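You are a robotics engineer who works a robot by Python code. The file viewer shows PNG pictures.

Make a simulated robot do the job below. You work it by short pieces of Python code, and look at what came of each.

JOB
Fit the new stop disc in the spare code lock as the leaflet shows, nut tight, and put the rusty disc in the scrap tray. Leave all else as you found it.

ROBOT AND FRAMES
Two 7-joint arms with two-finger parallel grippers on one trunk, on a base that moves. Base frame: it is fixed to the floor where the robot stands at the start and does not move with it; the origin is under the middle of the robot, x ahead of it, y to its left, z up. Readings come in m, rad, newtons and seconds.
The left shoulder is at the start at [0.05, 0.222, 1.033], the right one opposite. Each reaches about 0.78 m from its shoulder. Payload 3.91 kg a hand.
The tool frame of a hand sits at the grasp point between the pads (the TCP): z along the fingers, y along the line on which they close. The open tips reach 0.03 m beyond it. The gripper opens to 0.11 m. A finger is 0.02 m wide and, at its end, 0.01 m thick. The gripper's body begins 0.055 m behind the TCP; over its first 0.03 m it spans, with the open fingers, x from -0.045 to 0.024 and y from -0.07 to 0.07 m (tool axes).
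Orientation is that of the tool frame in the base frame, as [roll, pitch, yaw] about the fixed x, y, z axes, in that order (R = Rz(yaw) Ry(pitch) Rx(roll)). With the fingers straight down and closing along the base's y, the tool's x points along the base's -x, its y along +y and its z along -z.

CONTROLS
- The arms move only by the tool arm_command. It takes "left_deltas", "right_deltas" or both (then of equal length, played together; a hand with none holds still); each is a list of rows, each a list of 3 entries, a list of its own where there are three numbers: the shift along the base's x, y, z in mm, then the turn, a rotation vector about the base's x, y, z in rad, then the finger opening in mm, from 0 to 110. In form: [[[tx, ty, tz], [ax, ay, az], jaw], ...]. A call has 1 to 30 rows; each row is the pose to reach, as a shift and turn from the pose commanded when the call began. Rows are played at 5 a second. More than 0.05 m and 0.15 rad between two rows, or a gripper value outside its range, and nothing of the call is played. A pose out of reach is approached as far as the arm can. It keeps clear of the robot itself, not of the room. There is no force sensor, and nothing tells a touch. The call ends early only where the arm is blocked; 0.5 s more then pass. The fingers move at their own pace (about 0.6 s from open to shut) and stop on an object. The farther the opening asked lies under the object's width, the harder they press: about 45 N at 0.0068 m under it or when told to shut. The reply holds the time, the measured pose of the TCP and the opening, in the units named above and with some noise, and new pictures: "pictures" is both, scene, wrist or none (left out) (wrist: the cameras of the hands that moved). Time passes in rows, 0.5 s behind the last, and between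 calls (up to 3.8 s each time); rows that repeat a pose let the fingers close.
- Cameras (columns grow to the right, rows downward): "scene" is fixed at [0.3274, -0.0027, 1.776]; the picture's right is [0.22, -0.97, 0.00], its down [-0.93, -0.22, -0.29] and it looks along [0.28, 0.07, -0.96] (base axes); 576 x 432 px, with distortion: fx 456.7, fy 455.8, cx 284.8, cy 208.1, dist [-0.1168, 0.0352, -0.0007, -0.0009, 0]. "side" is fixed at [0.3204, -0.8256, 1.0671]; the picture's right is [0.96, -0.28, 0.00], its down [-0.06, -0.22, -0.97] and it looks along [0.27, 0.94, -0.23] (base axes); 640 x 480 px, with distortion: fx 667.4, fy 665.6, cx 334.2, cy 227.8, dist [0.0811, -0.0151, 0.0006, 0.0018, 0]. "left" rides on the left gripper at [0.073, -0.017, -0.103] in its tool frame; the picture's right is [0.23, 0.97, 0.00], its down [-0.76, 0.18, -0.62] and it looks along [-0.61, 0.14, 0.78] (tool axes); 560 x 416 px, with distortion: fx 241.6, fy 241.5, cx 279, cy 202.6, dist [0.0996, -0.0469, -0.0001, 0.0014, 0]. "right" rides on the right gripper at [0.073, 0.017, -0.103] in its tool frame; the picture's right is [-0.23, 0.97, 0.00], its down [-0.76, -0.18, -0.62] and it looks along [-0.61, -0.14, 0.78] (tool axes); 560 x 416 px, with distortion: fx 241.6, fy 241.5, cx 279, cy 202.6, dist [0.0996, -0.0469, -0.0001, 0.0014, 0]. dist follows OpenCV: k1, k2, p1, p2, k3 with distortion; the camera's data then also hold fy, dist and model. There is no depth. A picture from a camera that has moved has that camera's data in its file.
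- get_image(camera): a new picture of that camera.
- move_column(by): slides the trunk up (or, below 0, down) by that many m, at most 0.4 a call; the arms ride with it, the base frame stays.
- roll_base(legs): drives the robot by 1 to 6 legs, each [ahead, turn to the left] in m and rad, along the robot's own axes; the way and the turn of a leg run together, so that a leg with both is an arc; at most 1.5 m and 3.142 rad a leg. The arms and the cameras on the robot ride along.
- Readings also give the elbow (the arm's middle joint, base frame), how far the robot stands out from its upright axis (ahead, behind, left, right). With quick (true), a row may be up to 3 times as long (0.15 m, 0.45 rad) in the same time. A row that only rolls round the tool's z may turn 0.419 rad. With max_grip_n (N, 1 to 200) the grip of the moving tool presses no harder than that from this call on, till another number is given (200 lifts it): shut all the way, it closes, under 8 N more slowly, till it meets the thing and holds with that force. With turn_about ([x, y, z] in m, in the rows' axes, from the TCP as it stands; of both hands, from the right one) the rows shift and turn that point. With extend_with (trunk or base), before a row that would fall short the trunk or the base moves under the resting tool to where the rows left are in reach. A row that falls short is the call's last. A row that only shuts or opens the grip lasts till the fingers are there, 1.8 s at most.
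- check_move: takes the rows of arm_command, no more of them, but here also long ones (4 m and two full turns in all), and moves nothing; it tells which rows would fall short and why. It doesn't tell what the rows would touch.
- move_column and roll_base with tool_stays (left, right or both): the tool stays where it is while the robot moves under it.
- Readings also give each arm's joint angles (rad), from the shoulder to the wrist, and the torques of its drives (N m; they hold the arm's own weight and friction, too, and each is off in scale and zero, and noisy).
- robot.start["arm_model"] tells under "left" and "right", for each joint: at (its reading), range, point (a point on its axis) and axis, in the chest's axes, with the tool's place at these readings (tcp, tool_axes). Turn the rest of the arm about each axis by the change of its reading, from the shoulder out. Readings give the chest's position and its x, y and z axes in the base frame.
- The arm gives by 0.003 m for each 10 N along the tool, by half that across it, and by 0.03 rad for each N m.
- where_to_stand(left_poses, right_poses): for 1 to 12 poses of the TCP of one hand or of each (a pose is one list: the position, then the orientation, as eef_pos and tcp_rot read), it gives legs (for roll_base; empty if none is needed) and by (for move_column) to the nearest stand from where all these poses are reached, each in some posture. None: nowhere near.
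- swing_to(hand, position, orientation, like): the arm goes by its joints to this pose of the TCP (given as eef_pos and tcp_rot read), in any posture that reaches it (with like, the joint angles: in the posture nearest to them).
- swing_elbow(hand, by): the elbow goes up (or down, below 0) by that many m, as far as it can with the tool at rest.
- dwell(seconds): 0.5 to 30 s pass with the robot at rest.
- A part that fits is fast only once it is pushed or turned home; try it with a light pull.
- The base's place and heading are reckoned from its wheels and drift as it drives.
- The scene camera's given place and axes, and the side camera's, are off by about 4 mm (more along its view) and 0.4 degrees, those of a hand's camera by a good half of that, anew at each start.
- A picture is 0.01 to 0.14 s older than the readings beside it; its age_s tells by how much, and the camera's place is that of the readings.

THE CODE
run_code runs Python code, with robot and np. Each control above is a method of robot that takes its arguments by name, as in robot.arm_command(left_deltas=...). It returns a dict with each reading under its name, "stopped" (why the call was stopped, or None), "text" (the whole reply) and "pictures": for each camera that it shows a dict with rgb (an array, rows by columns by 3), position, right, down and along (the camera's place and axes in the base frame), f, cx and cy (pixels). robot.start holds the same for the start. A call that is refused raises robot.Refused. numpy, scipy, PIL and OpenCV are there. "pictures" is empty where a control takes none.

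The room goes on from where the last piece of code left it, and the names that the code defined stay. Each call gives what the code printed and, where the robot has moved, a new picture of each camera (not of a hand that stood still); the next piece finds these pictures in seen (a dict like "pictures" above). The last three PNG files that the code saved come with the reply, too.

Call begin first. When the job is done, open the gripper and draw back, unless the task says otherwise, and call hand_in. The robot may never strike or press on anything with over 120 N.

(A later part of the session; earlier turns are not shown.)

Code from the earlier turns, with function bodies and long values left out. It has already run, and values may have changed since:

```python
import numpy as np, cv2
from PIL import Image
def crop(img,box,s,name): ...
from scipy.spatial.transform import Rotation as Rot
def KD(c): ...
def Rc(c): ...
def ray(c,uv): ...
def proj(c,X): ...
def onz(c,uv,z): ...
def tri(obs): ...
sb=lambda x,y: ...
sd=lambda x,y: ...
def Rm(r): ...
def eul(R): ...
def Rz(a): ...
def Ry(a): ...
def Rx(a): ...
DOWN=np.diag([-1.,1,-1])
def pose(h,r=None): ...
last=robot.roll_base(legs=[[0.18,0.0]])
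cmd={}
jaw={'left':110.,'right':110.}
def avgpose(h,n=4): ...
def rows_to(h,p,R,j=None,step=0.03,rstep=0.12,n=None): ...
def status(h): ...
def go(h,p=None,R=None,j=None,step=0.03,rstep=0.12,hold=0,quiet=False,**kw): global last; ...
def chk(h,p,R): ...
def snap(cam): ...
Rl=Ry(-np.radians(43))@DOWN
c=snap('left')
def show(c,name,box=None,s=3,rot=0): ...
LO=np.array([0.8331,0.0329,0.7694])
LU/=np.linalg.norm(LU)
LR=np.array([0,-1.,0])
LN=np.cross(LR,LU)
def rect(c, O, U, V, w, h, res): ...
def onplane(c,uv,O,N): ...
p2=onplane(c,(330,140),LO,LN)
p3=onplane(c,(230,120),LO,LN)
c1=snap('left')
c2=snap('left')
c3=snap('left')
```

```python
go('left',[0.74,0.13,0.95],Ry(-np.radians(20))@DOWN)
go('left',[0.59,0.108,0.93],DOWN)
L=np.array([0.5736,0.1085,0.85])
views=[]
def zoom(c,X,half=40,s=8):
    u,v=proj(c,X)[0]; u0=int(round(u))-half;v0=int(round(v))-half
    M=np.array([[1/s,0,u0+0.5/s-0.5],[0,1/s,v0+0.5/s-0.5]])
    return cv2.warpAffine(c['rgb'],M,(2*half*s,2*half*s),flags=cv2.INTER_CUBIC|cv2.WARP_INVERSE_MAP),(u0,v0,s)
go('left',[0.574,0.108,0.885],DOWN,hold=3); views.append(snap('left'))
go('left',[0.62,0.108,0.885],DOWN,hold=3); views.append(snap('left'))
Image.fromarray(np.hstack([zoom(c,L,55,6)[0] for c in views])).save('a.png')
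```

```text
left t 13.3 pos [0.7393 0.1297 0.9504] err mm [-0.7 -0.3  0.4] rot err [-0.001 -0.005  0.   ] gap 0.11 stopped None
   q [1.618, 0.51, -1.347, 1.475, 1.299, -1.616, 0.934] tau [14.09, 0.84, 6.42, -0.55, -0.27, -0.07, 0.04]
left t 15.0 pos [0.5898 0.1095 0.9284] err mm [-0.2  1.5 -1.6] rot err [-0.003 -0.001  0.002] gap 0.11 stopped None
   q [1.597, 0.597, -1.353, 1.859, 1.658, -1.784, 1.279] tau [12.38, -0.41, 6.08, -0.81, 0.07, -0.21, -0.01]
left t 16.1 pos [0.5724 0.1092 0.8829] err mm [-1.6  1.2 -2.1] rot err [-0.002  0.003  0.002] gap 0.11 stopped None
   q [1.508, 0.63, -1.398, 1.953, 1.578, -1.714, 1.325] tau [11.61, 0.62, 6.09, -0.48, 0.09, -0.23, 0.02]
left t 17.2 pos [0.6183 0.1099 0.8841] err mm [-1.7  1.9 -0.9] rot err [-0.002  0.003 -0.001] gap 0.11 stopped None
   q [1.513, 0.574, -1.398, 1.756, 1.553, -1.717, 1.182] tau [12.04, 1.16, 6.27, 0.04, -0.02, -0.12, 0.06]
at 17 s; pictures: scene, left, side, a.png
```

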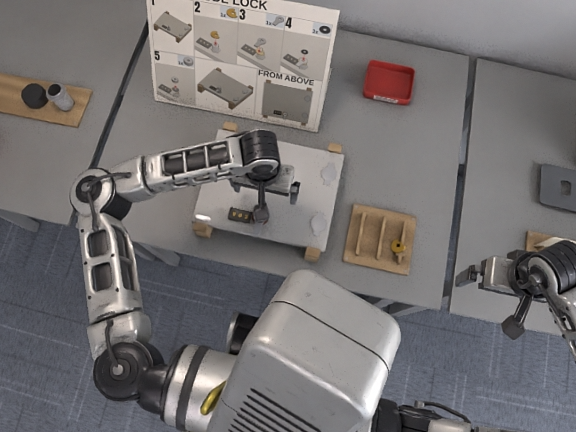

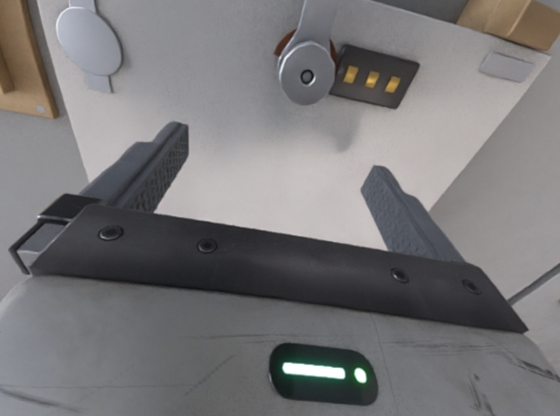

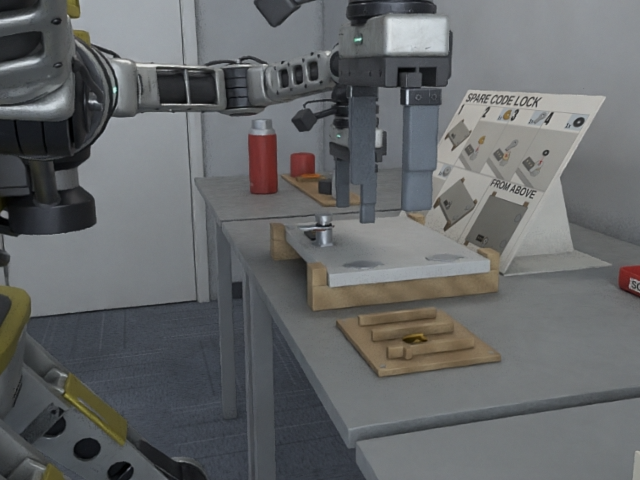

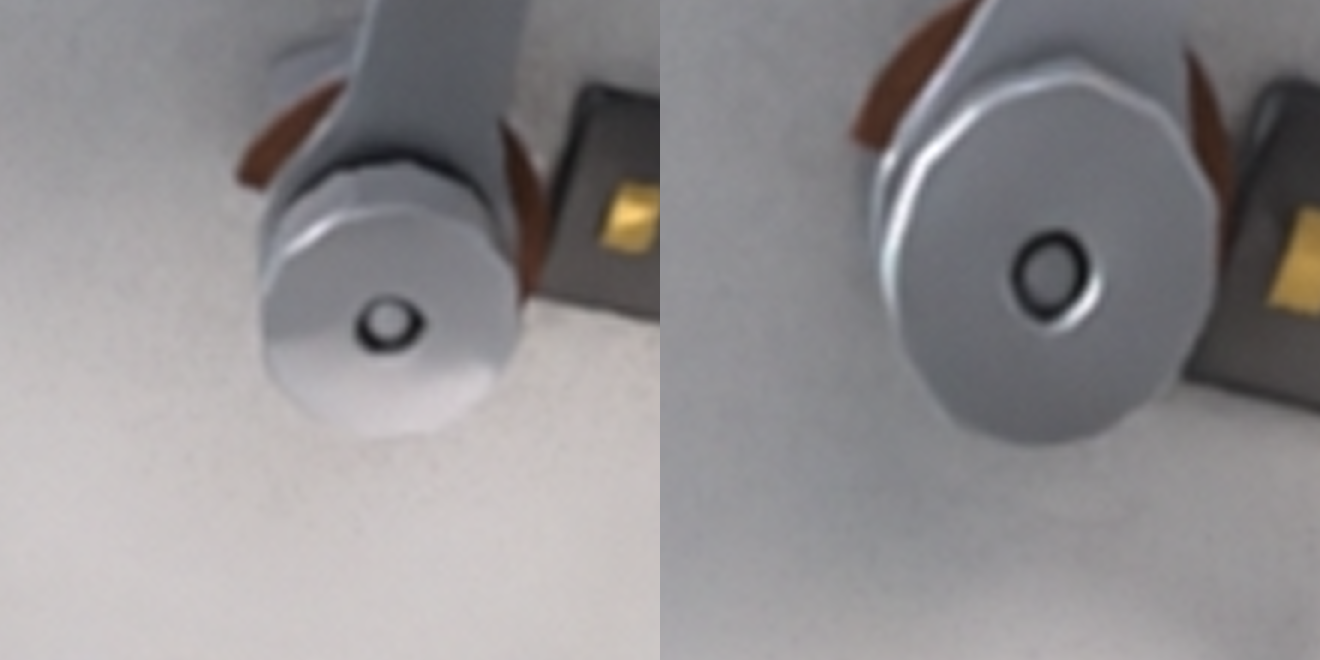

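```python
def snapavg(cam,n=3):
    cs=[snap(cam) for i in range(n)]
    c=dict(cs[-1]); c['rgb']=np.mean([x['rgb'].astype(float) for x in cs],0).round().astype('u1')
    c['position']=np.mean([x['position'] for x in cs],0)
    R=Rot.from_matrix([Rc(x) for x in cs]).mean().as_matrix(); c['right'],c['down'],c['along']=R
    return c
r=robot.get_image(camera='left'); print(r.keys()); print(r['text'])
cal=[]
def yawto(h,p,a0,a1,**kw):
    n=max(1,int(np.ceil(abs(a1-a0)/2.5)))
    p0=cmd[h][0]
    for i in range(n):
        ok=go(h,p0+(np.array(p)-p0)*(i+1)/n,Rz(a0+(a1-a0)*(i+1)/n)@DOWN,**kw)
        if not ok: return False
    return True
go('left',[0.574,0.108,0.905],DOWN)
a=0
for b in np.radians([80,40,0,-45,-90,-135,-180,-225]):
    off=Rz(b)@np.array([0.015,0,0])
    yawto('left',np.array([0.574,0.108,0.905])+off,a,b,hold=3); a=b
    cal.append(snapavg('left'))
Image.fromarray(np.vstack([np.hstack([zoom(c,L,45,4)[0] for c in cal[i:i+4]]) for i in (0,4)])).save('a.png')
```

```text
dict_keys(['stopped', 'text', 'taken', 'pictures'])
taken
left t 18.5 pos [0.5733 0.1106 0.9044] err mm [-0.7  2.6 -0.6] rot err [-0.002  0.003 -0.001] gap 0.11 stopped None
   q [1.548, 0.627, -1.377, 1.941, 1.621, -1.744, 1.323] tau [11.6, -0.08, 5.94, -1.0, 0.03, -0.16, 0.05]
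left t 21.6 pos [0.5764 0.1225 0.9039] err mm [-0.2 -0.3 -1.1] rot err [-0.002  0.001  0.001] gap 0.11 stopped None
   q [1.538, 0.665, -1.379, 1.95, 1.611, -1.737, 2.69] tau [11.27, 0.26, 5.91, -0.3, 0.01, -0.15, -0.02]
left t 23.5 pos [0.5847 0.1175 0.9038] err mm [-0.8 -0.1 -1.2] rot err [-0.003  0.003  0.   ] gap 0.11 stopped None
   q [1.522, 0.634, -1.361, 1.904, 1.595, -1.752, 1.97] tau [11.53, 0.67, 6.07, 0.01, 0.01, -0.12, 0.07]
left t 25.4 pos [0.5879 0.1087 0.9043] err mm [-1.1  0.7 -0.7] rot err [-0.001  0.    -0.003] gap 0.11 stopped None
   q [1.541, 0.604, -1.374, 1.881, 1.602, -1.751, 1.281] tau [11.38, 0.23, 6.06, -0.37, 0.02, -0.16, 0.1]
left t 27.5 pos [0.5845 0.0969 0.9053] err mm [-0.1 -0.5  0.3] rot err [-0.001 -0.    -0.003] gap 0.11 stopped None
   q [1.506, 0.571, -1.363, 1.887, 1.571, -1.749, 0.527] tau [11.83, 0.35, 5.65, -0.21, 0.04, -0.22, 0.11]
left t 29.6 pos [0.5729 0.0937 0.9033] err mm [-1.1  0.7 -1.7] rot err [-0.004  0.002  0.002] gap 0.11 stopped None
   q [1.491, 0.571, -1.347, 1.927, 1.569, -1.759, -0.216] tau [11.41, 0.51, 5.78, -0.41, 0.01, -0.12, 0.11]
left t 31.7 pos [0.5636 0.0979 0.9048] err mm [ 0.2  0.5 -0.2] rot err [-0.002  0.003 -0.002] gap 0.11 stopped None
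   q [1.477, 0.59, -1.328, 1.97, 1.574, -1.773, -0.983] tau [11.7, 0.61, 5.57, -0.38, 0.02, -0.15, 0.1]
left t 33.8 pos [0.559  0.1073 0.9045] err mm [ 0.  -0.7 -0.5] rot err [-0.001 -0.005 -0.004] gap 0.11 stopped None
   q [1.461, 0.625, -1.309, 2.011, 1.569, -1.785, -1.766] tau [11.39, 0.05, 5.66, -0.2, -0.06, -0.12, 0.09]
left t 35.9 pos [0.5634 0.1194 0.904 ] err mm [ 0.   0.8 -1. ] rot err [-0.007 -0.002 -0.003] gap 0.11 stopped None
   q [1.447, 0.656, -1.293, 2.004, 1.564, -1.791, -2.59] tau [11.12, 1.3, 5.78, -0.02, -0.06, -0.17, 0.08]
at 36 s; pictures: scene, left, side, a.png
```

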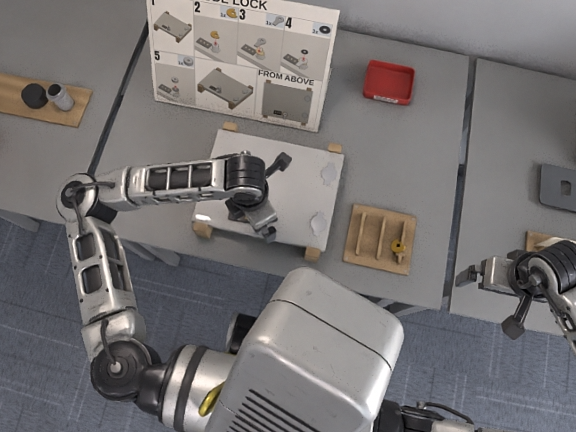

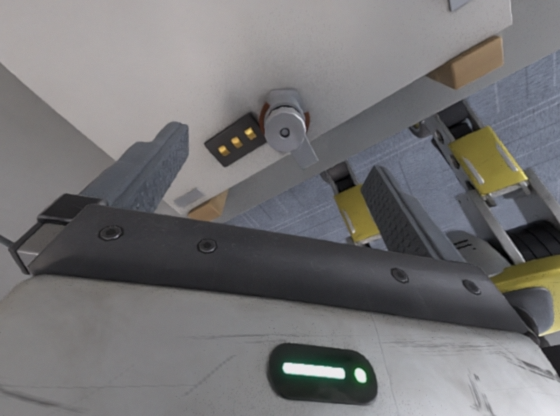

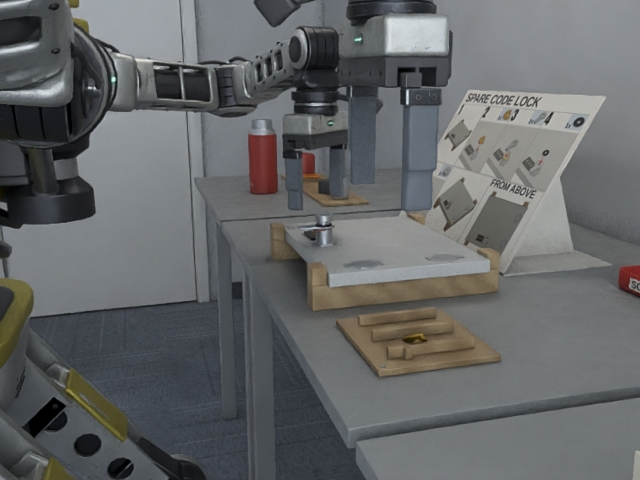

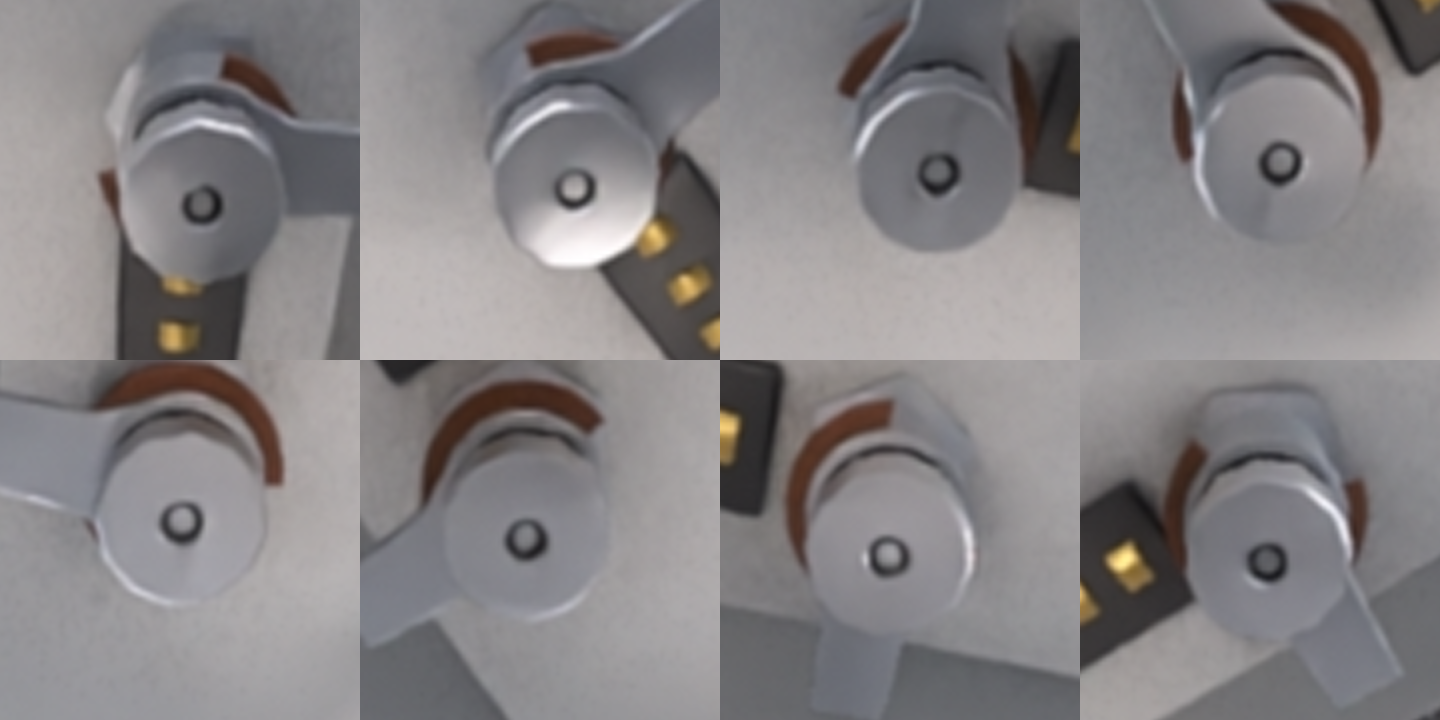

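```python
def TR(yaw,tilt=0): return Rz(np.radians(yaw))@Ry(-np.radians(tilt))@DOWN
yawto('left',[0.574,0.108,0.905],a,np.radians(-90))
for yw,tl,p in [(-90,25,[0.574,0.098,0.885]),(-90,45,[0.574,0.108,0.865]),(-45,35,[0.574,0.108,0.875]),(0,40,[0.574,0.108,0.87])]:
    go('left',p,TR(yw,tl),hold=3); cal.append(snapavg('left'))
Image.fromarray(np.vstack([np.hstack([zoom(c,L,50,7)[0] for c in cal[i:i+2]]) for i in (8,10)])).save('a.png')
```

```text
left t 40.3 pos [0.5726 0.1083 0.9043] err mm [-1.4  0.3 -0.7] rot err [-0.002 -0.002  0.003] gap 0.11 stopped None
   q [1.408, 0.599, -1.25, 1.948, 1.527, -1.831, -0.241] tau [11.16, 0.52, 5.8, -0.35, -0.05, -0.25, 0.03]
left t 41.7 pos [0.5743 0.0977 0.8858] err mm [ 0.3 -0.3  0.8] rot err [ 0.004 -0.001  0.001] gap 0.11 stopped None
   q [1.271, 0.822, -1.21, 2.021, 1.618, -1.384, -0.415] tau [10.82, 1.01, 5.86, 0.4, 0.17, 0.11, 0.09]
left t 43.0 pos [0.5733 0.1074 0.8655] err mm [-0.7 -0.6  0.5] rot err [ 0.     0.002 -0.005] gap 0.11 stopped None
   q [1.014, 0.991, -1.098, 2.011, 1.799, -1.068, -0.737] tau [9.76, 2.96, 5.69, 1.25, 0.35, 0.27, 0.08]
left t 45.1 pos [0.5731 0.1086 0.8744] err mm [-0.9  0.6 -0.6] rot err [-0.003 -0.001  0.002] gap 0.11 stopped None
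   q [1.131, 0.962, -1.194, 2.33, 1.082, -1.213, 0.557] tau [8.85, 2.84, 5.46, 0.34, -0.22, 0.34, -0.02]
left t 47.2 pos [0.5728 0.1071 0.8692] err mm [-1.2 -0.9 -0.8] rot err [-0.003  0.    -0.003] gap 0.11 stopped None
   q [1.086, 0.656, -1.274, 2.395, 0.574, -1.819, 1.457] tau [8.85, 1.66, 4.88, 1.32, -0.55, 0.03, -0.01]
at 47 s; pictures: scene, left, side, a.png
```

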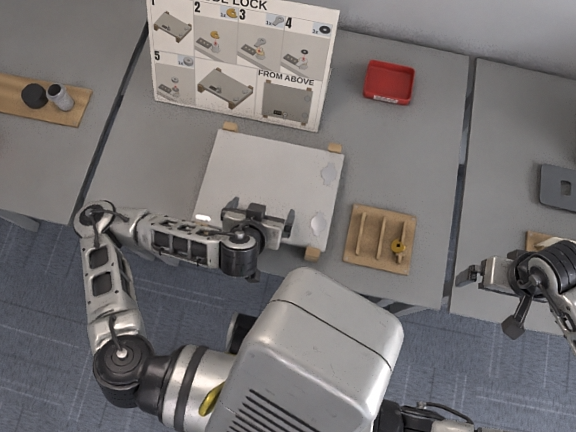

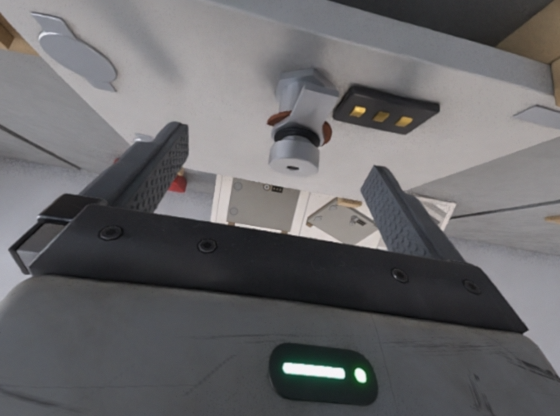

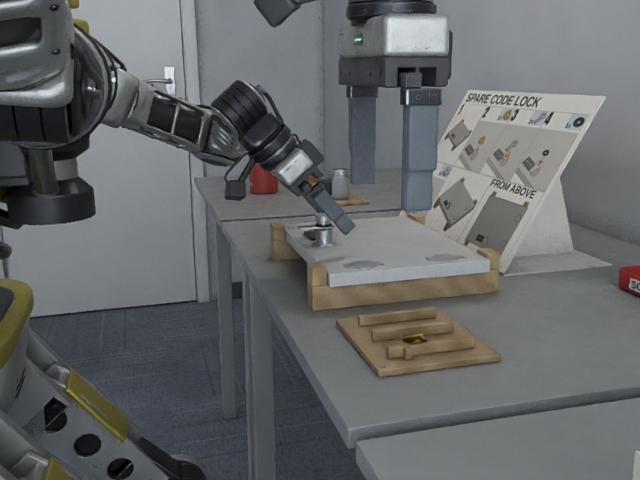

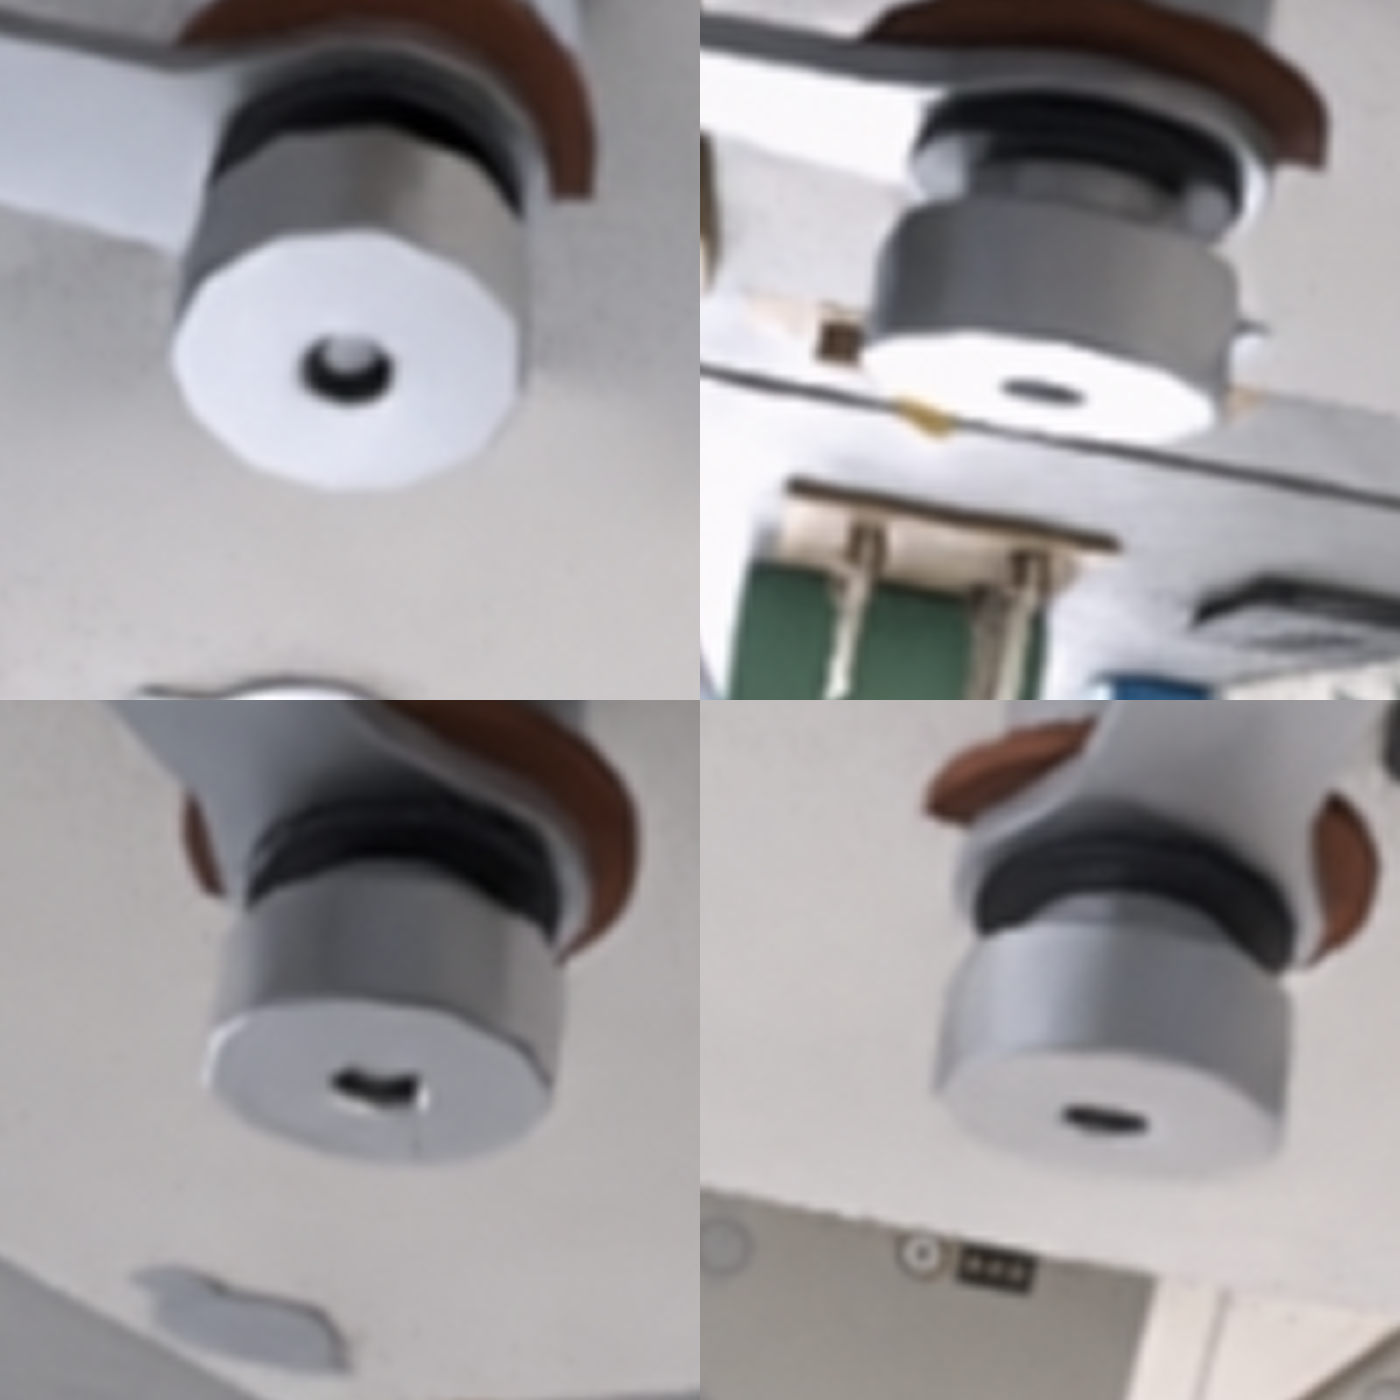

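```python
from scipy.optimize import least_squares
# nominal mounts from the start data
MNT={}
def mount_nom(h):
    s=1 if h=='left' else -1
    ps=[];Rs=[]
    r=robot.start; p,R=pose(h,r); c=r['pictures'][h]
    return R.T@(c['position']-p), Rc(c)@R
for h in ('left','right'):
    MNT[h]=mount_nom(h); print(MNT[h])
def unz(c,X,half,s,xy):
    u,v=proj(c,X)[0]; u0=int(round(u))-half;v0=int(round(v))-half
    return np.array([u0+(xy[0])/s-0.5,v0+(xy[1])/s-0.5])
pk=[(202,204),(215,189),(218,174),(200,163),(182,163),(167,180),(168,196),(187,202),(348,368),(344,391),(378,388),(404,420)]
hole=[unz(c,L,45 if i<8 else 50,4 if i<8 else 7,pk[i]) for i,c in enumerate(cal)]
def corr(c,x):
    # x: shift in camera axes (m), turn in camera axes
    d=dict(c); R=Rc(c); d['position']=c['position']+R.T@x[:3]
    R2=Rot.from_rotvec(x[3:6]).as_matrix().T@R; d['right'],d['down'],d['along']=R2; return d
def gold(c,X):
    u,v=proj(c,X)[0]; im=c['rgb'].astype(float)
    w=np.clip((im[...,0]+im[...,1])/2-im[...,2]-35,0,30)*(im[...,1]>0.62*im[...,0])
    for it in range(5):
        yy,xx=np.mgrid[:im.shape[0],:im.shape[1]]
        m=w*((xx-u)**2+(yy-v)**2<9**2)
        if m.sum()<1: return None
        u,v=(m*xx).sum()/m.sum(),(m*yy).sum()/m.sum()
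    return np.array([u,v])
def fit(obs,X0,cams):
    def res(x):
        out=[x[:3]/0.0025*0.5,x[3:6]/0.004*0.5]
        cs=[corr(c,x) for c in cams]
        for i,k,uv in obs: out.append(proj(cs[i],x[6+3*k:9+3*k])[0]-uv)
        return np.concatenate(out)
    s=least_squares(res,np.concatenate([np.zeros(6),np.ravel(X0)]),x_scale=0.001)
    cov=np.linalg.inv(s.jac.T@s.jac)*0.25
    return s.x,s.fun[6:].reshape(-1,2),np.sqrt(np.diag(cov))
x,rs,sg=fit([(i,0,hole[i]) for i in range(12)],[[0.5736,0.1085,0.862]],cal)
print(x,sg);print(rs.T)
CX={'left':x[:6]}
N0=x[6:9]
Image.fromarray(np.vstack([np.hstack([rect(corr(c,x),np.array([N0[0],N0[1]+0.035,0.820]),np.array([0,-1.,0]),np.array([1.,0,0]),0.09,0.07,0.0002) for c in cal[i:i+3]]) for i in (0,3,6)])).save('a.png')
```

```text
(array([ 0.0733, -0.0153, -0.1025]), array([[ 0.2302,  0.9731, -0.0012],
       [-0.7607,  0.1792, -0.6239],
       [-0.607 ,  0.1443,  0.7816]]))
(array([ 0.075 ,  0.0167, -0.1033]), array([[-0.2256,  0.9742,  0.0017],
       [-0.7615, -0.1753, -0.6241],
       [-0.6077, -0.142 ,  0.7813]]))
[-0.002   0.0027 -0.0023 -0.0022  0.0019  0.0028  0.5712  0.1116  0.8579] [0.0005 0.001  0.0018 0.0038 0.0036 0.0035 0.0001 0.0001 0.0006]
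[[ 0.8364 -0.247  -1.1218  0.8375  0.5711  0.5179  0.2568 -0.7883  0.0702 -1.087  -0.1632  0.4242]
 [-0.094   0.1935 -0.1706  0.2177  0.5843 -0.6096 -0.5864  1.1826 -0.4137  1.2762  0.2266 -1.6568]]
at 47 s; pictures: a.png
```

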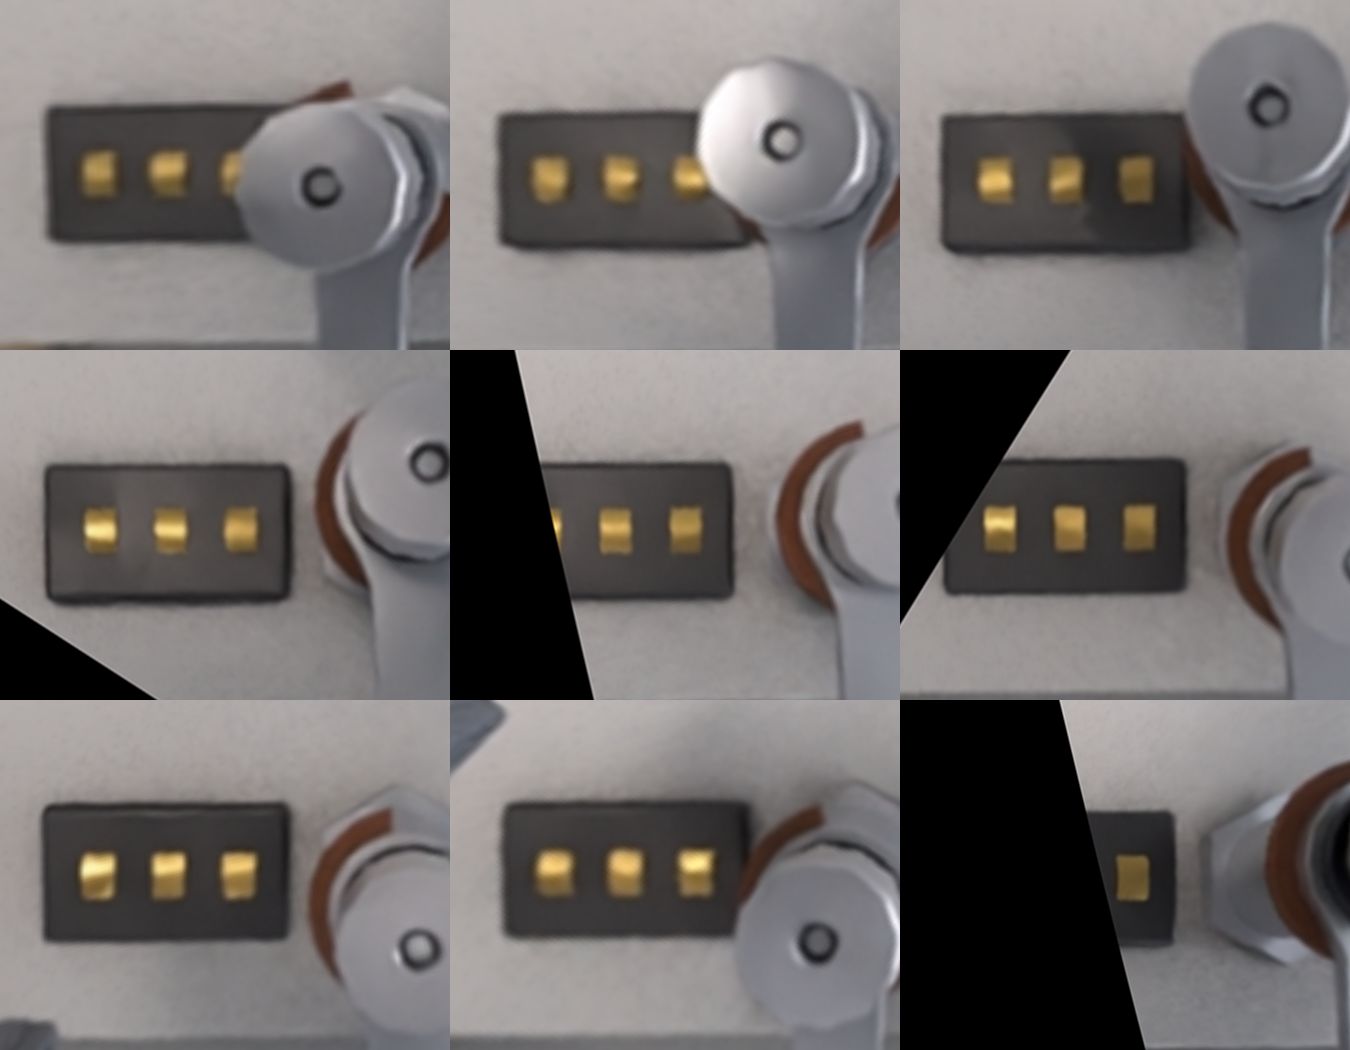

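```python
go('left',[0.5712,0.1116,0.90],DOWN,hold=2)
for i in range(6):
    r=robot.arm_command(left_deltas=[[[0,0,0],[0,0,0],110]],pictures='wrist')
    c=r['pictures']['left']; c2=snap('left'); c3=snap('left')
    print(r['time_s'],r['left_eef_pos'],r['left_tcp_rot'],r['left_joint angles'],r['chest position'],r['robot x, y, heading'])
    print('    ',c['position'],c['along'],c2['position'],c3['position'], r['right_eef_pos'])
```

```text
left t 48.9 pos [0.5706 0.1109 0.899 ] err mm [-0.6 -0.7 -1. ] rot err [-0.002  0.006 -0.002] gap 0.11 stopped None
   q [1.442, 0.625, -1.309, 1.962, 1.55, -1.782, 1.325] tau [10.98, 0.51, 6.15, 0.19, -0.07, -0.23, 0.09]
49.2 [0.5706, 0.1109, 0.8992] [-3.139, -0.003, 3.139] [1.442, 0.625, -1.309, 1.963, 1.548, -1.782, 1.325] [0.1807, 0.0003, 1.0574] [0.1817, -0.0022, -0.002]
     [0.4973 0.0955 1.0029] [ 0.6047  0.1394 -0.7842] [0.4973 0.0955 1.0029] [0.4973 0.0955 1.0029] [0.4996, -0.338, 0.9999]
49.5 [0.5706, 0.1109, 0.8992] [-3.139, -0.003, 3.139] [1.442, 0.625, -1.309, 1.963, 1.548, -1.782, 1.325] [0.1807, 0.0003, 1.0574] [0.1817, -0.0022, -0.002]
     [0.4972 0.0955 1.0028] [ 0.6051  0.1393 -0.7838] [0.4972 0.0955 1.0028] [0.4972 0.0955 1.0028] [0.4997, -0.338, 1.0]
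49.8 [0.5706, 0.1109, 0.8992] [-3.139, -0.003, 3.139] [1.44, 0.627, -1.309, 1.963, 1.548, -1.782, 1.325] [0.1807, 0.0003, 1.0574] [0.1817, -0.0022, -0.002]
     [0.4972 0.0955 1.0028] [ 0.6052  0.1393 -0.7838] [0.4972 0.0955 1.0028] [0.4972 0.0955 1.0028] [0.4997, -0.338, 1.0]
50.1 [0.5706, 0.111, 0.8992] [-3.139, -0.003, 3.139] [1.44, 0.627, -1.309, 1.963, 1.548, -1.782, 1.325] [0.1807, 0.0003, 1.0574] [0.1817, -0.0022, -0.002]
     [0.4972 0.0955 1.0028] [ 0.6051  0.1394 -0.7838] [0.4972 0.0955 1.0028] [0.4972 0.0955 1.0028] [0.4997, -0.338, 1.0]
50.4 [0.5706, 0.111, 0.8992] [-3.139, -0.003, 3.139] [1.44, 0.627, -1.309, 1.963, 1.548, -1.782, 1.325] [0.1807, 0.0003, 1.0574] [0.1817, -0.0022, -0.002]
     [0.4972 0.0955 1.0028] [ 0.6052  0.1395 -0.7838] [0.4972 0.0955 1.0028] [0.4972 0.0955 1.0028] [0.4997, -0.338, 1.0]
50.7 [0.5706, 0.111, 0.8992] [-3.139, -0.003, 3.139] [1.44, 0.627, -1.309, 1.963, 1.548, -1.782, 1.325] [0.1807, 0.0003, 1.0574] [0.1817, -0.0022, -0.002]
     [0.4972 0.0956 1.0028] [ 0.6052  0.1395 -0.7838] [0.4972 0.0956 1.0028] [0.4972 0.0956 1.0028] [0.4997, -0.338, 1.0]
at 51 s; pictures: scene, left, side
```

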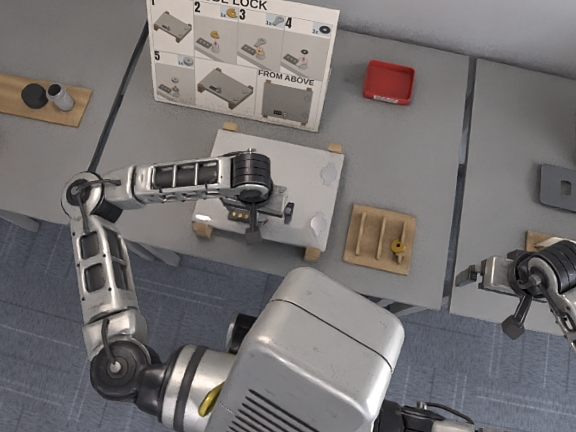

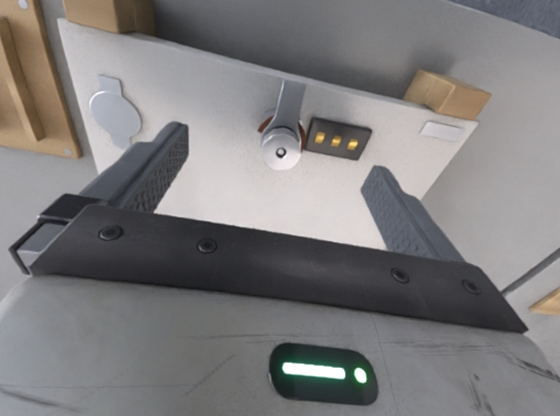

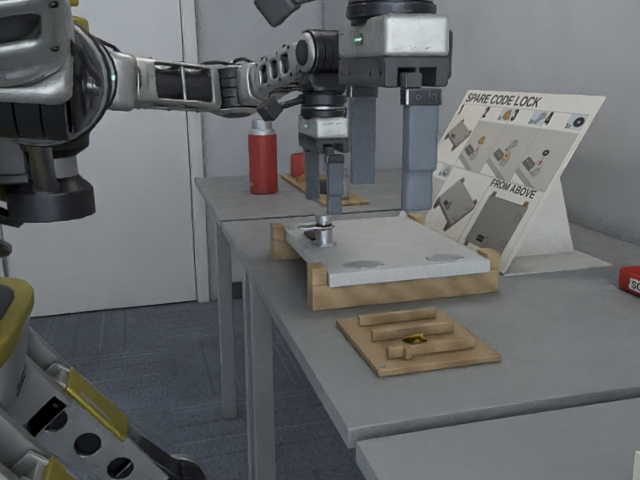

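```python
cp=[(np.array([0.574,0.108,0.905])+Rz(b)@np.array([0.015,0,0]),Rz(b)@DOWN) for b in np.radians([80,40,0,-45,-90,-135,-180,-225])]
cp+=[(np.array(p),TR(yw,tl)) for yw,tl,p in [(-90,25,[0.574,0.098,0.885]),(-90,45,[0.574,0.108,0.865]),(-45,35,[0.574,0.108,0.875]),(0,40,[0.574,0.108,0.87])]]
for c,(p,R) in zip(cal,cp): print(R.T@(c['position']-p), Rot.from_matrix(MNT['left'][1].T@Rc(c)@R).as_rotvec())
Rn=Rot.from_matrix([Rc(c)@R for c,(p,R) in zip(cal,cp)]).mean().as_matrix(); print(Rn)
MNT['left']=(np.array([0.073,-0.017,-0.103]),Rn)
def withpose(c,h,p,R):
    d=dict(c); d['position']=p+R@MNT[h][0]; d['right'],d['down'],d['along']=MNT[h][1]@R.T; return d
calc=[withpose(c,'left',*q) for c,q in zip(cal,cp)]
x,rs,sg=fit([(i,0,hole[i]) for i in range(12)],[[0.5736,0.1085,0.862]],calc)
print(x,sg);print(rs.T)
```

```text
[ 0.0725 -0.0172 -0.103 ] [-0.0016 -0.0025  0.    ]
[ 0.0731 -0.0169 -0.1018] [ 0.0002 -0.0025 -0.004 ]
[ 0.075  -0.0156 -0.103 ] [-0.0013  0.0014 -0.0068]
[ 0.0731 -0.0182 -0.102 ] [ 0.0006  0.0019 -0.0066]
[ 0.0752 -0.0186 -0.1025] [-0.0012  0.0022 -0.0026]
[ 0.0726 -0.0179 -0.1017] [ 0.0001  0.003  -0.0065]
[ 0.0713 -0.017  -0.1044] [-0.0009 -0.0064 -0.0064]
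[ 0.0728 -0.0165 -0.1027] [-0.0008 -0.0047 -0.0053]
[ 0.0725 -0.0177 -0.1039] [ 0.     -0.0041 -0.0046]
[ 0.0738 -0.0172 -0.102 ] [-0.0016 -0.0008 -0.0041]
[ 0.0748 -0.0172 -0.1022] [-0.001   0.0028 -0.0011]
[ 0.0739 -0.0166 -0.1035] [-0.0055 -0.0005 -0.003 ]
[[ 0.226   0.9741 -0.0003]
 [-0.762   0.1766 -0.623 ]
 [-0.6069  0.141   0.7822]]
[-0.0011  0.0015  0.0021  0.0005 -0.0019 -0.0014  0.572   0.1114  0.8576] [0.0005 0.001  0.0018 0.0038 0.0036 0.0035 0.0001 0.0001 0.0006]
[[-0.3401 -0.6643  0.8777 -0.6589 -0.0048  0.0385  0.4076 -0.2824  0.1858 -0.3426  0.685  -0.0274]
 [ 0.2327 -0.1323 -0.6314  1.4466 -1.9014  0.0425  0.7996 -0.1783  1.0944  0.808  -0.8023 -0.8321]]
at 51 s; pictures: none, as the robot has not moved
```

```python
calm=[]
for c,d in zip(cal,calc):
    e=dict(c); e['position']=(c['position']+d['position'])/2
    e['right'],e['down'],e['along']=Rot.from_matrix([Rc(c),Rc(d)]).mean().as_matrix(); calm.append(e)
x,rs,sg=fit([(i,0,hole[i]) for i in range(12)],[[0.5736,0.1085,0.862]],calm)
print(x,sg);print(rs.T); CX['left']=x[:6]
go('left',[0.66,0.10,0.89],DOWN)
fp=[]
for j in (110,70,30,0):
    go('left',j=j,hold=5); c=snapavg('left'); fp.append((last['left_finger_gap'],c))
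def toolcam(c,h,x=None):
    return corr(withpose(c,h,np.zeros(3),np.eye(3)),CX[h] if x is None else x)
def mark(c,X,pts,half=40,s=8,col=(255,0,0)):
    im,(u0,v0,s)=zoom(c,X,half,s)
    for u,v in proj(c,pts):
        cv2.circle(im,(int(round((u-u0+0.5)*s)),int(round((v-v0+0.5)*s))),2,col,-1)
    return im
rowsI=[]
for sgn in (-1,1):
    ims=[]
    for g,c in fp:
        t=toolcam(c,'left')
        ims.append(mark(t,[0,sgn*g/2,0.025],[[0.01,sgn*g/2,0.03],[-0.01,sgn*g/2,0.03],[0.01,sgn*(g/2+0.01),0.03],[0.01,sgn*g/2,0.0],[-0.01,sgn*g/2,0.0]],30,6))
    rowsI.append(np.hstack(ims))
Image.fromarray(np.vstack(rowsI)).save('a.png')
```

```text
[-0.0016  0.002   0.0003 -0.0008  0.      0.0006  0.5716  0.1115  0.8576] [0.0005 0.001  0.0018 0.0038 0.0036 0.0035 0.0001 0.0001 0.0006]
[[ 0.2586 -0.4589 -0.1458  0.087   0.2801  0.2745  0.3348 -0.5385  0.1432 -0.7211  0.2606  0.2185]
 [ 0.0573  0.0212 -0.4099  0.8174 -0.6379 -0.2903  0.0941  0.5091  0.2828  1.0926 -0.2742 -1.2274]]
left t 52.0 pos [0.6574 0.0995 0.89  ] err mm [-2.6 -0.5  0. ] rot err [-0.003  0.005 -0.005] gap 0.11 stopped None
   q [1.452, 0.466, -1.333, 1.55, 1.466, -1.754, 1.065] tau [13.63, 0.87, 6.01, 0.74, -0.08, -0.07, 0.04]
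left t 53.2 pos [0.6572 0.0997 0.89  ] err mm [-2.8 -0.3  0. ] rot err [-0.003  0.003 -0.003] gap 0.11 stopped None
   q [1.452, 0.469, -1.333, 1.555, 1.464, -1.752, 1.068] tau [13.27, 0.73, 6.18, 0.28, 0.02, -0.15, 0.01]
left t 54.8 pos [0.6572 0.0997 0.89  ] err mm [-2.8 -0.3  0. ] rot err [-0.003  0.003 -0.003] gap 0.0702 stopped None
   q [1.452, 0.469, -1.333, 1.555, 1.464, -1.752, 1.068] tau [13.67, 0.56, 5.93, 0.44, 0.0, -0.11, 0.03]
left t 56.4 pos [0.6572 0.0997 0.89  ] err mm [-2.8 -0.3  0. ] rot err [-0.003  0.003 -0.003] gap 0.0301 stopped None
   q [1.452, 0.469, -1.333, 1.555, 1.464, -1.752, 1.068] tau [13.14, 0.41, 6.12, 0.28, 0.0, -0.15, 0.03]
left t 58.0 pos [0.6572 0.0997 0.89  ] err mm [-2.8 -0.3  0. ] rot err [-0.003  0.003 -0.003] gap 0.0001 stopped None
   q [1.452, 0.469, -1.333, 1.555, 1.464, -1.752, 1.068] tau [13.58, 0.59, 5.76, 0.17, 0.04, -0.16, 0.02]
at 58 s; pictures: scene, left, side, a.png
```

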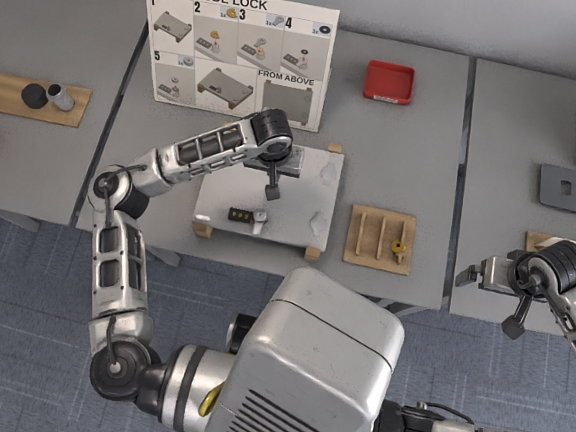

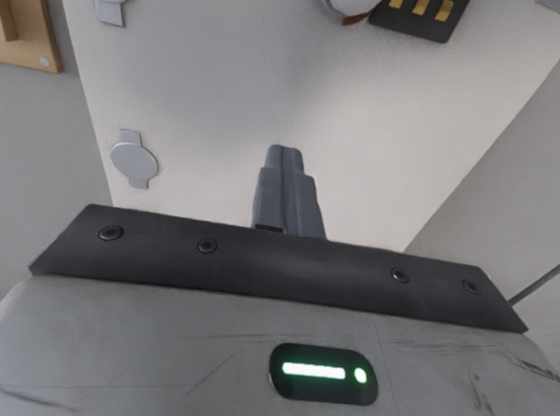

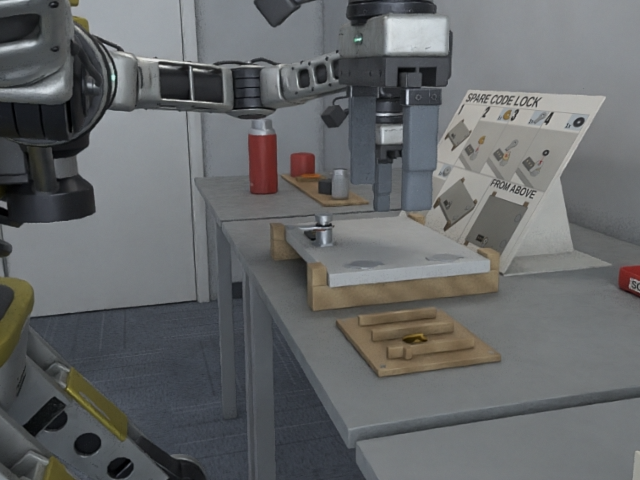

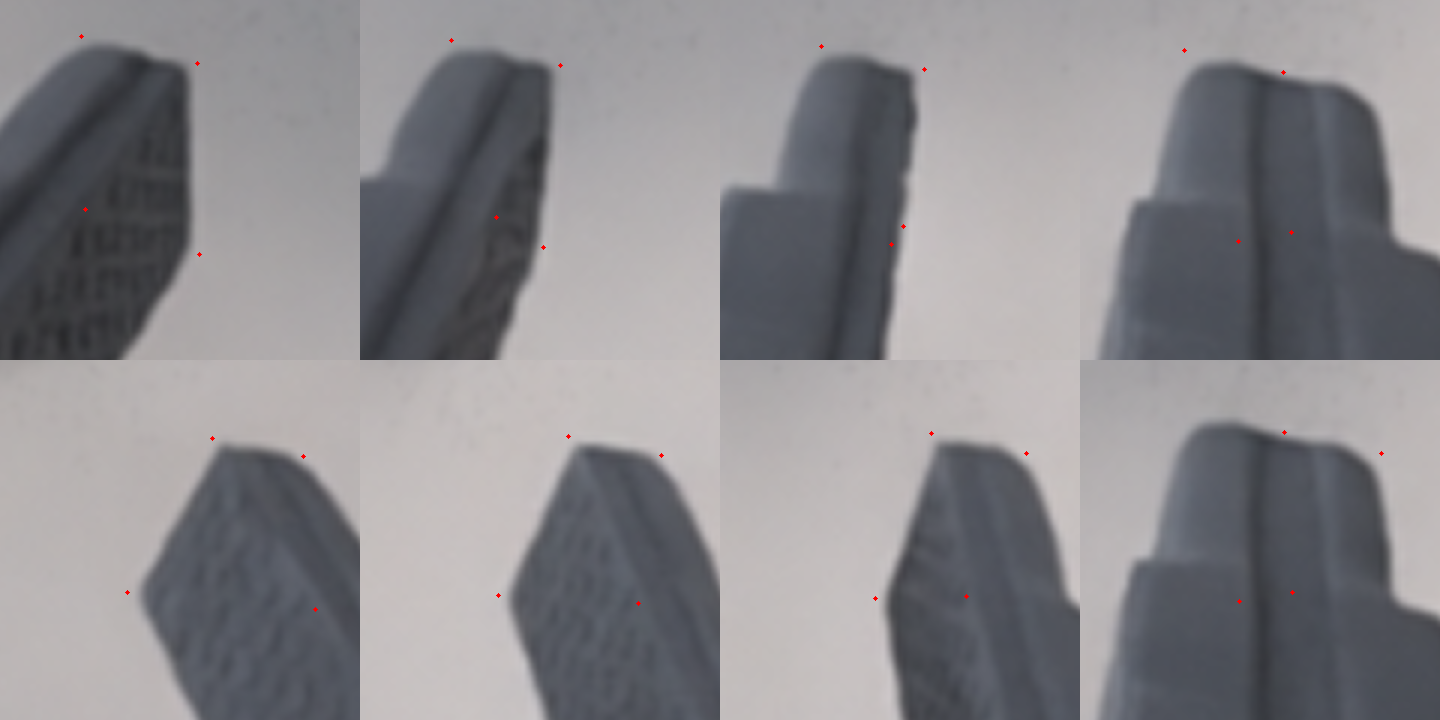

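```python
AX=np.array([0.5716,0.1115])
def circ(cx,cy,z,r,n=72,a0=0,a1=360):
    a=np.radians(np.linspace(a0,a1,n)); return np.c_[cx+r*np.cos(a),cy+r*np.sin(a),np.full(n,z)]
def over(c,X,curves,half=40,s=8,rot=True):
    im,(u0,v0,s)=zoom(c,X,half,s)
    for pts,col in curves:
        q=proj(c,pts); q=(q-[u0,v0]+0.5)*s-0.5
        for u,v in q: cv2.circle(im,(int(round(u)),int(round(v))),1,col,-1)
    return np.ascontiguousarray(im[::-1,::-1]) if rot else im
RED=(255,0,0);GRN=(0,255,0);BLU=(0,128,255);YEL=(255,255,0);MAG=(255,0,255)
def stack(ax=AX):
    return [(circ(*ax,0.8576,0.0122,48),RED),(circ(*ax,0.8466,0.0122,48),RED),(circ(*ax,0.8426,0.011,48),GRN),(circ(*ax,0.8401,0.011,48),GRN),(circ(*ax,0.8401,0.013,48),BLU),(circ(*ax,0.8376,0.013,48),BLU),(circ(*ax,0.8376,0.0175,48),YEL),(circ(*ax,0.8351,0.0175,48),YEL)]
Image.fromarray(np.vstack([np.hstack([over(corr(calm[i],CX['left']),[*AX,0.842],stack(),44,8) for i in ii]) for ii in ((8,9),(2,11))])).save('a.png')
```

```text
at 58 s; pictures: a.png
```

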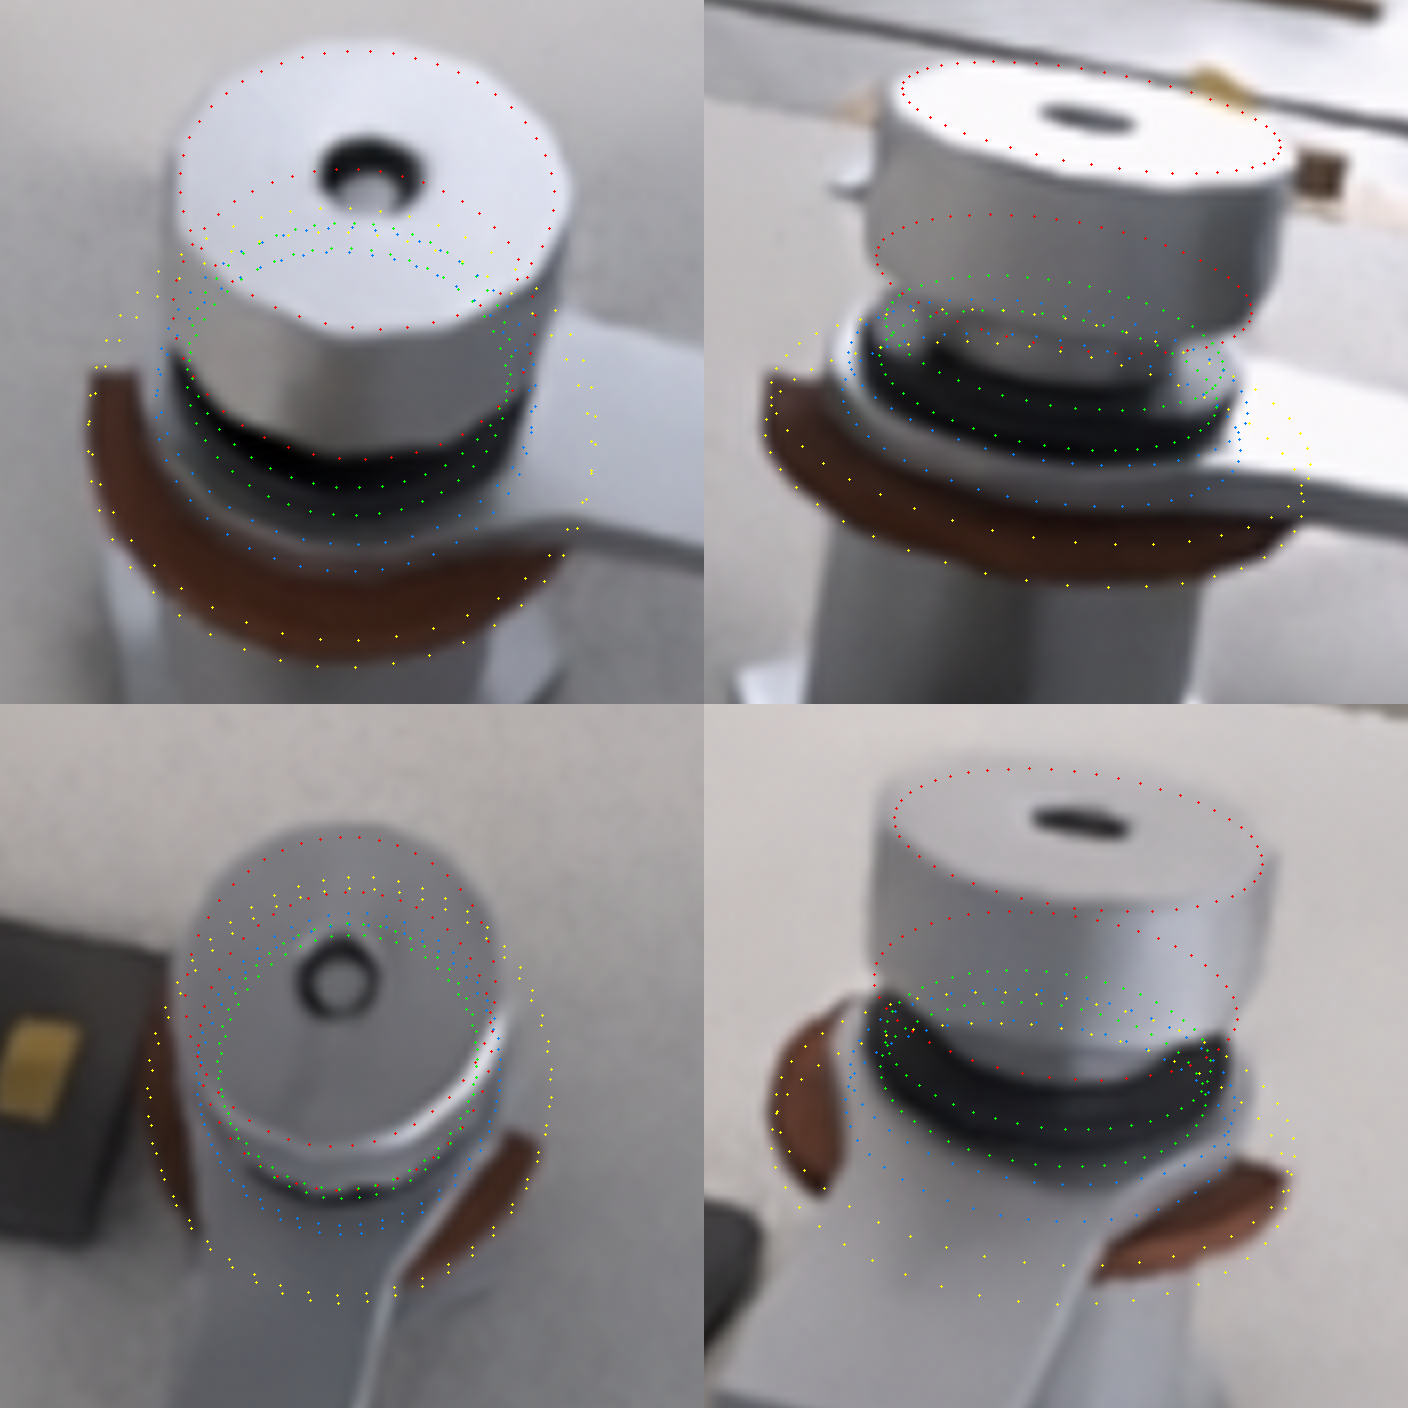

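```python
go('left',[0.62,0.2,0.97],DOWN,j=60)
go('left',[0.58,0.38,0.97],DOWN)
go('right',[0.56,-0.25,0.95],DOWN)
go('right',[0.605,-0.195,0.85],DOWN,hold=3)
c=snapavg('right'); ND=np.array([0.592,-0.1992,0.785])
Image.fromarray(over(c,ND,[],70,7)).save('a.png')
```

```text
left t 59.6 pos [0.6193 0.1993 0.968 ] err mm [-0.7 -0.7 -2. ] rot err [-0.003  0.001 -0.003] gap 0.06 stopped None
   q [1.684, 0.805, -1.381, 1.768, 1.707, -1.82, 0.991] tau [11.07, -0.61, 6.22, -1.22, -0.05, -0.26, 0.04]
left t 61.5 pos [0.5804 0.3804 0.9694] err mm [ 0.4  0.4 -0.6] rot err [-0.005  0.001 -0.003] gap 0.06 stopped None
   q [1.634, 1.285, -1.3, 1.796, 1.669, -1.888, 0.532] tau [8.07, -0.38, 5.82, -0.47, -0.09, -0.24, 0.05]
right t 62.8 pos [ 0.5598 -0.2489  0.9493] err mm [-0.2  1.1 -0.7] rot err [ 0.001  0.001 -0.006] gap 0.11 stopped None
   q [-0.536, 2.347, 0.567, 2.033, -1.014, 1.204, -2.363] tau [7.98, 4.29, 4.9, -3.17, -0.05, 0.1, 0.02]
right t 64.6 pos [ 0.6066 -0.1943  0.8494] err mm [ 1.6  0.7 -0.6] rot err [0.001 0.    0.005] gap 0.11 stopped None
   q [-0.963, 2.534, 0.705, 1.881, -1.182, 1.005, -2.21] tau [10.45, 1.12, 5.22, -2.35, -0.07, 0.18, 0.03]
at 65 s; pictures: scene, right, left, side, a.png
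```

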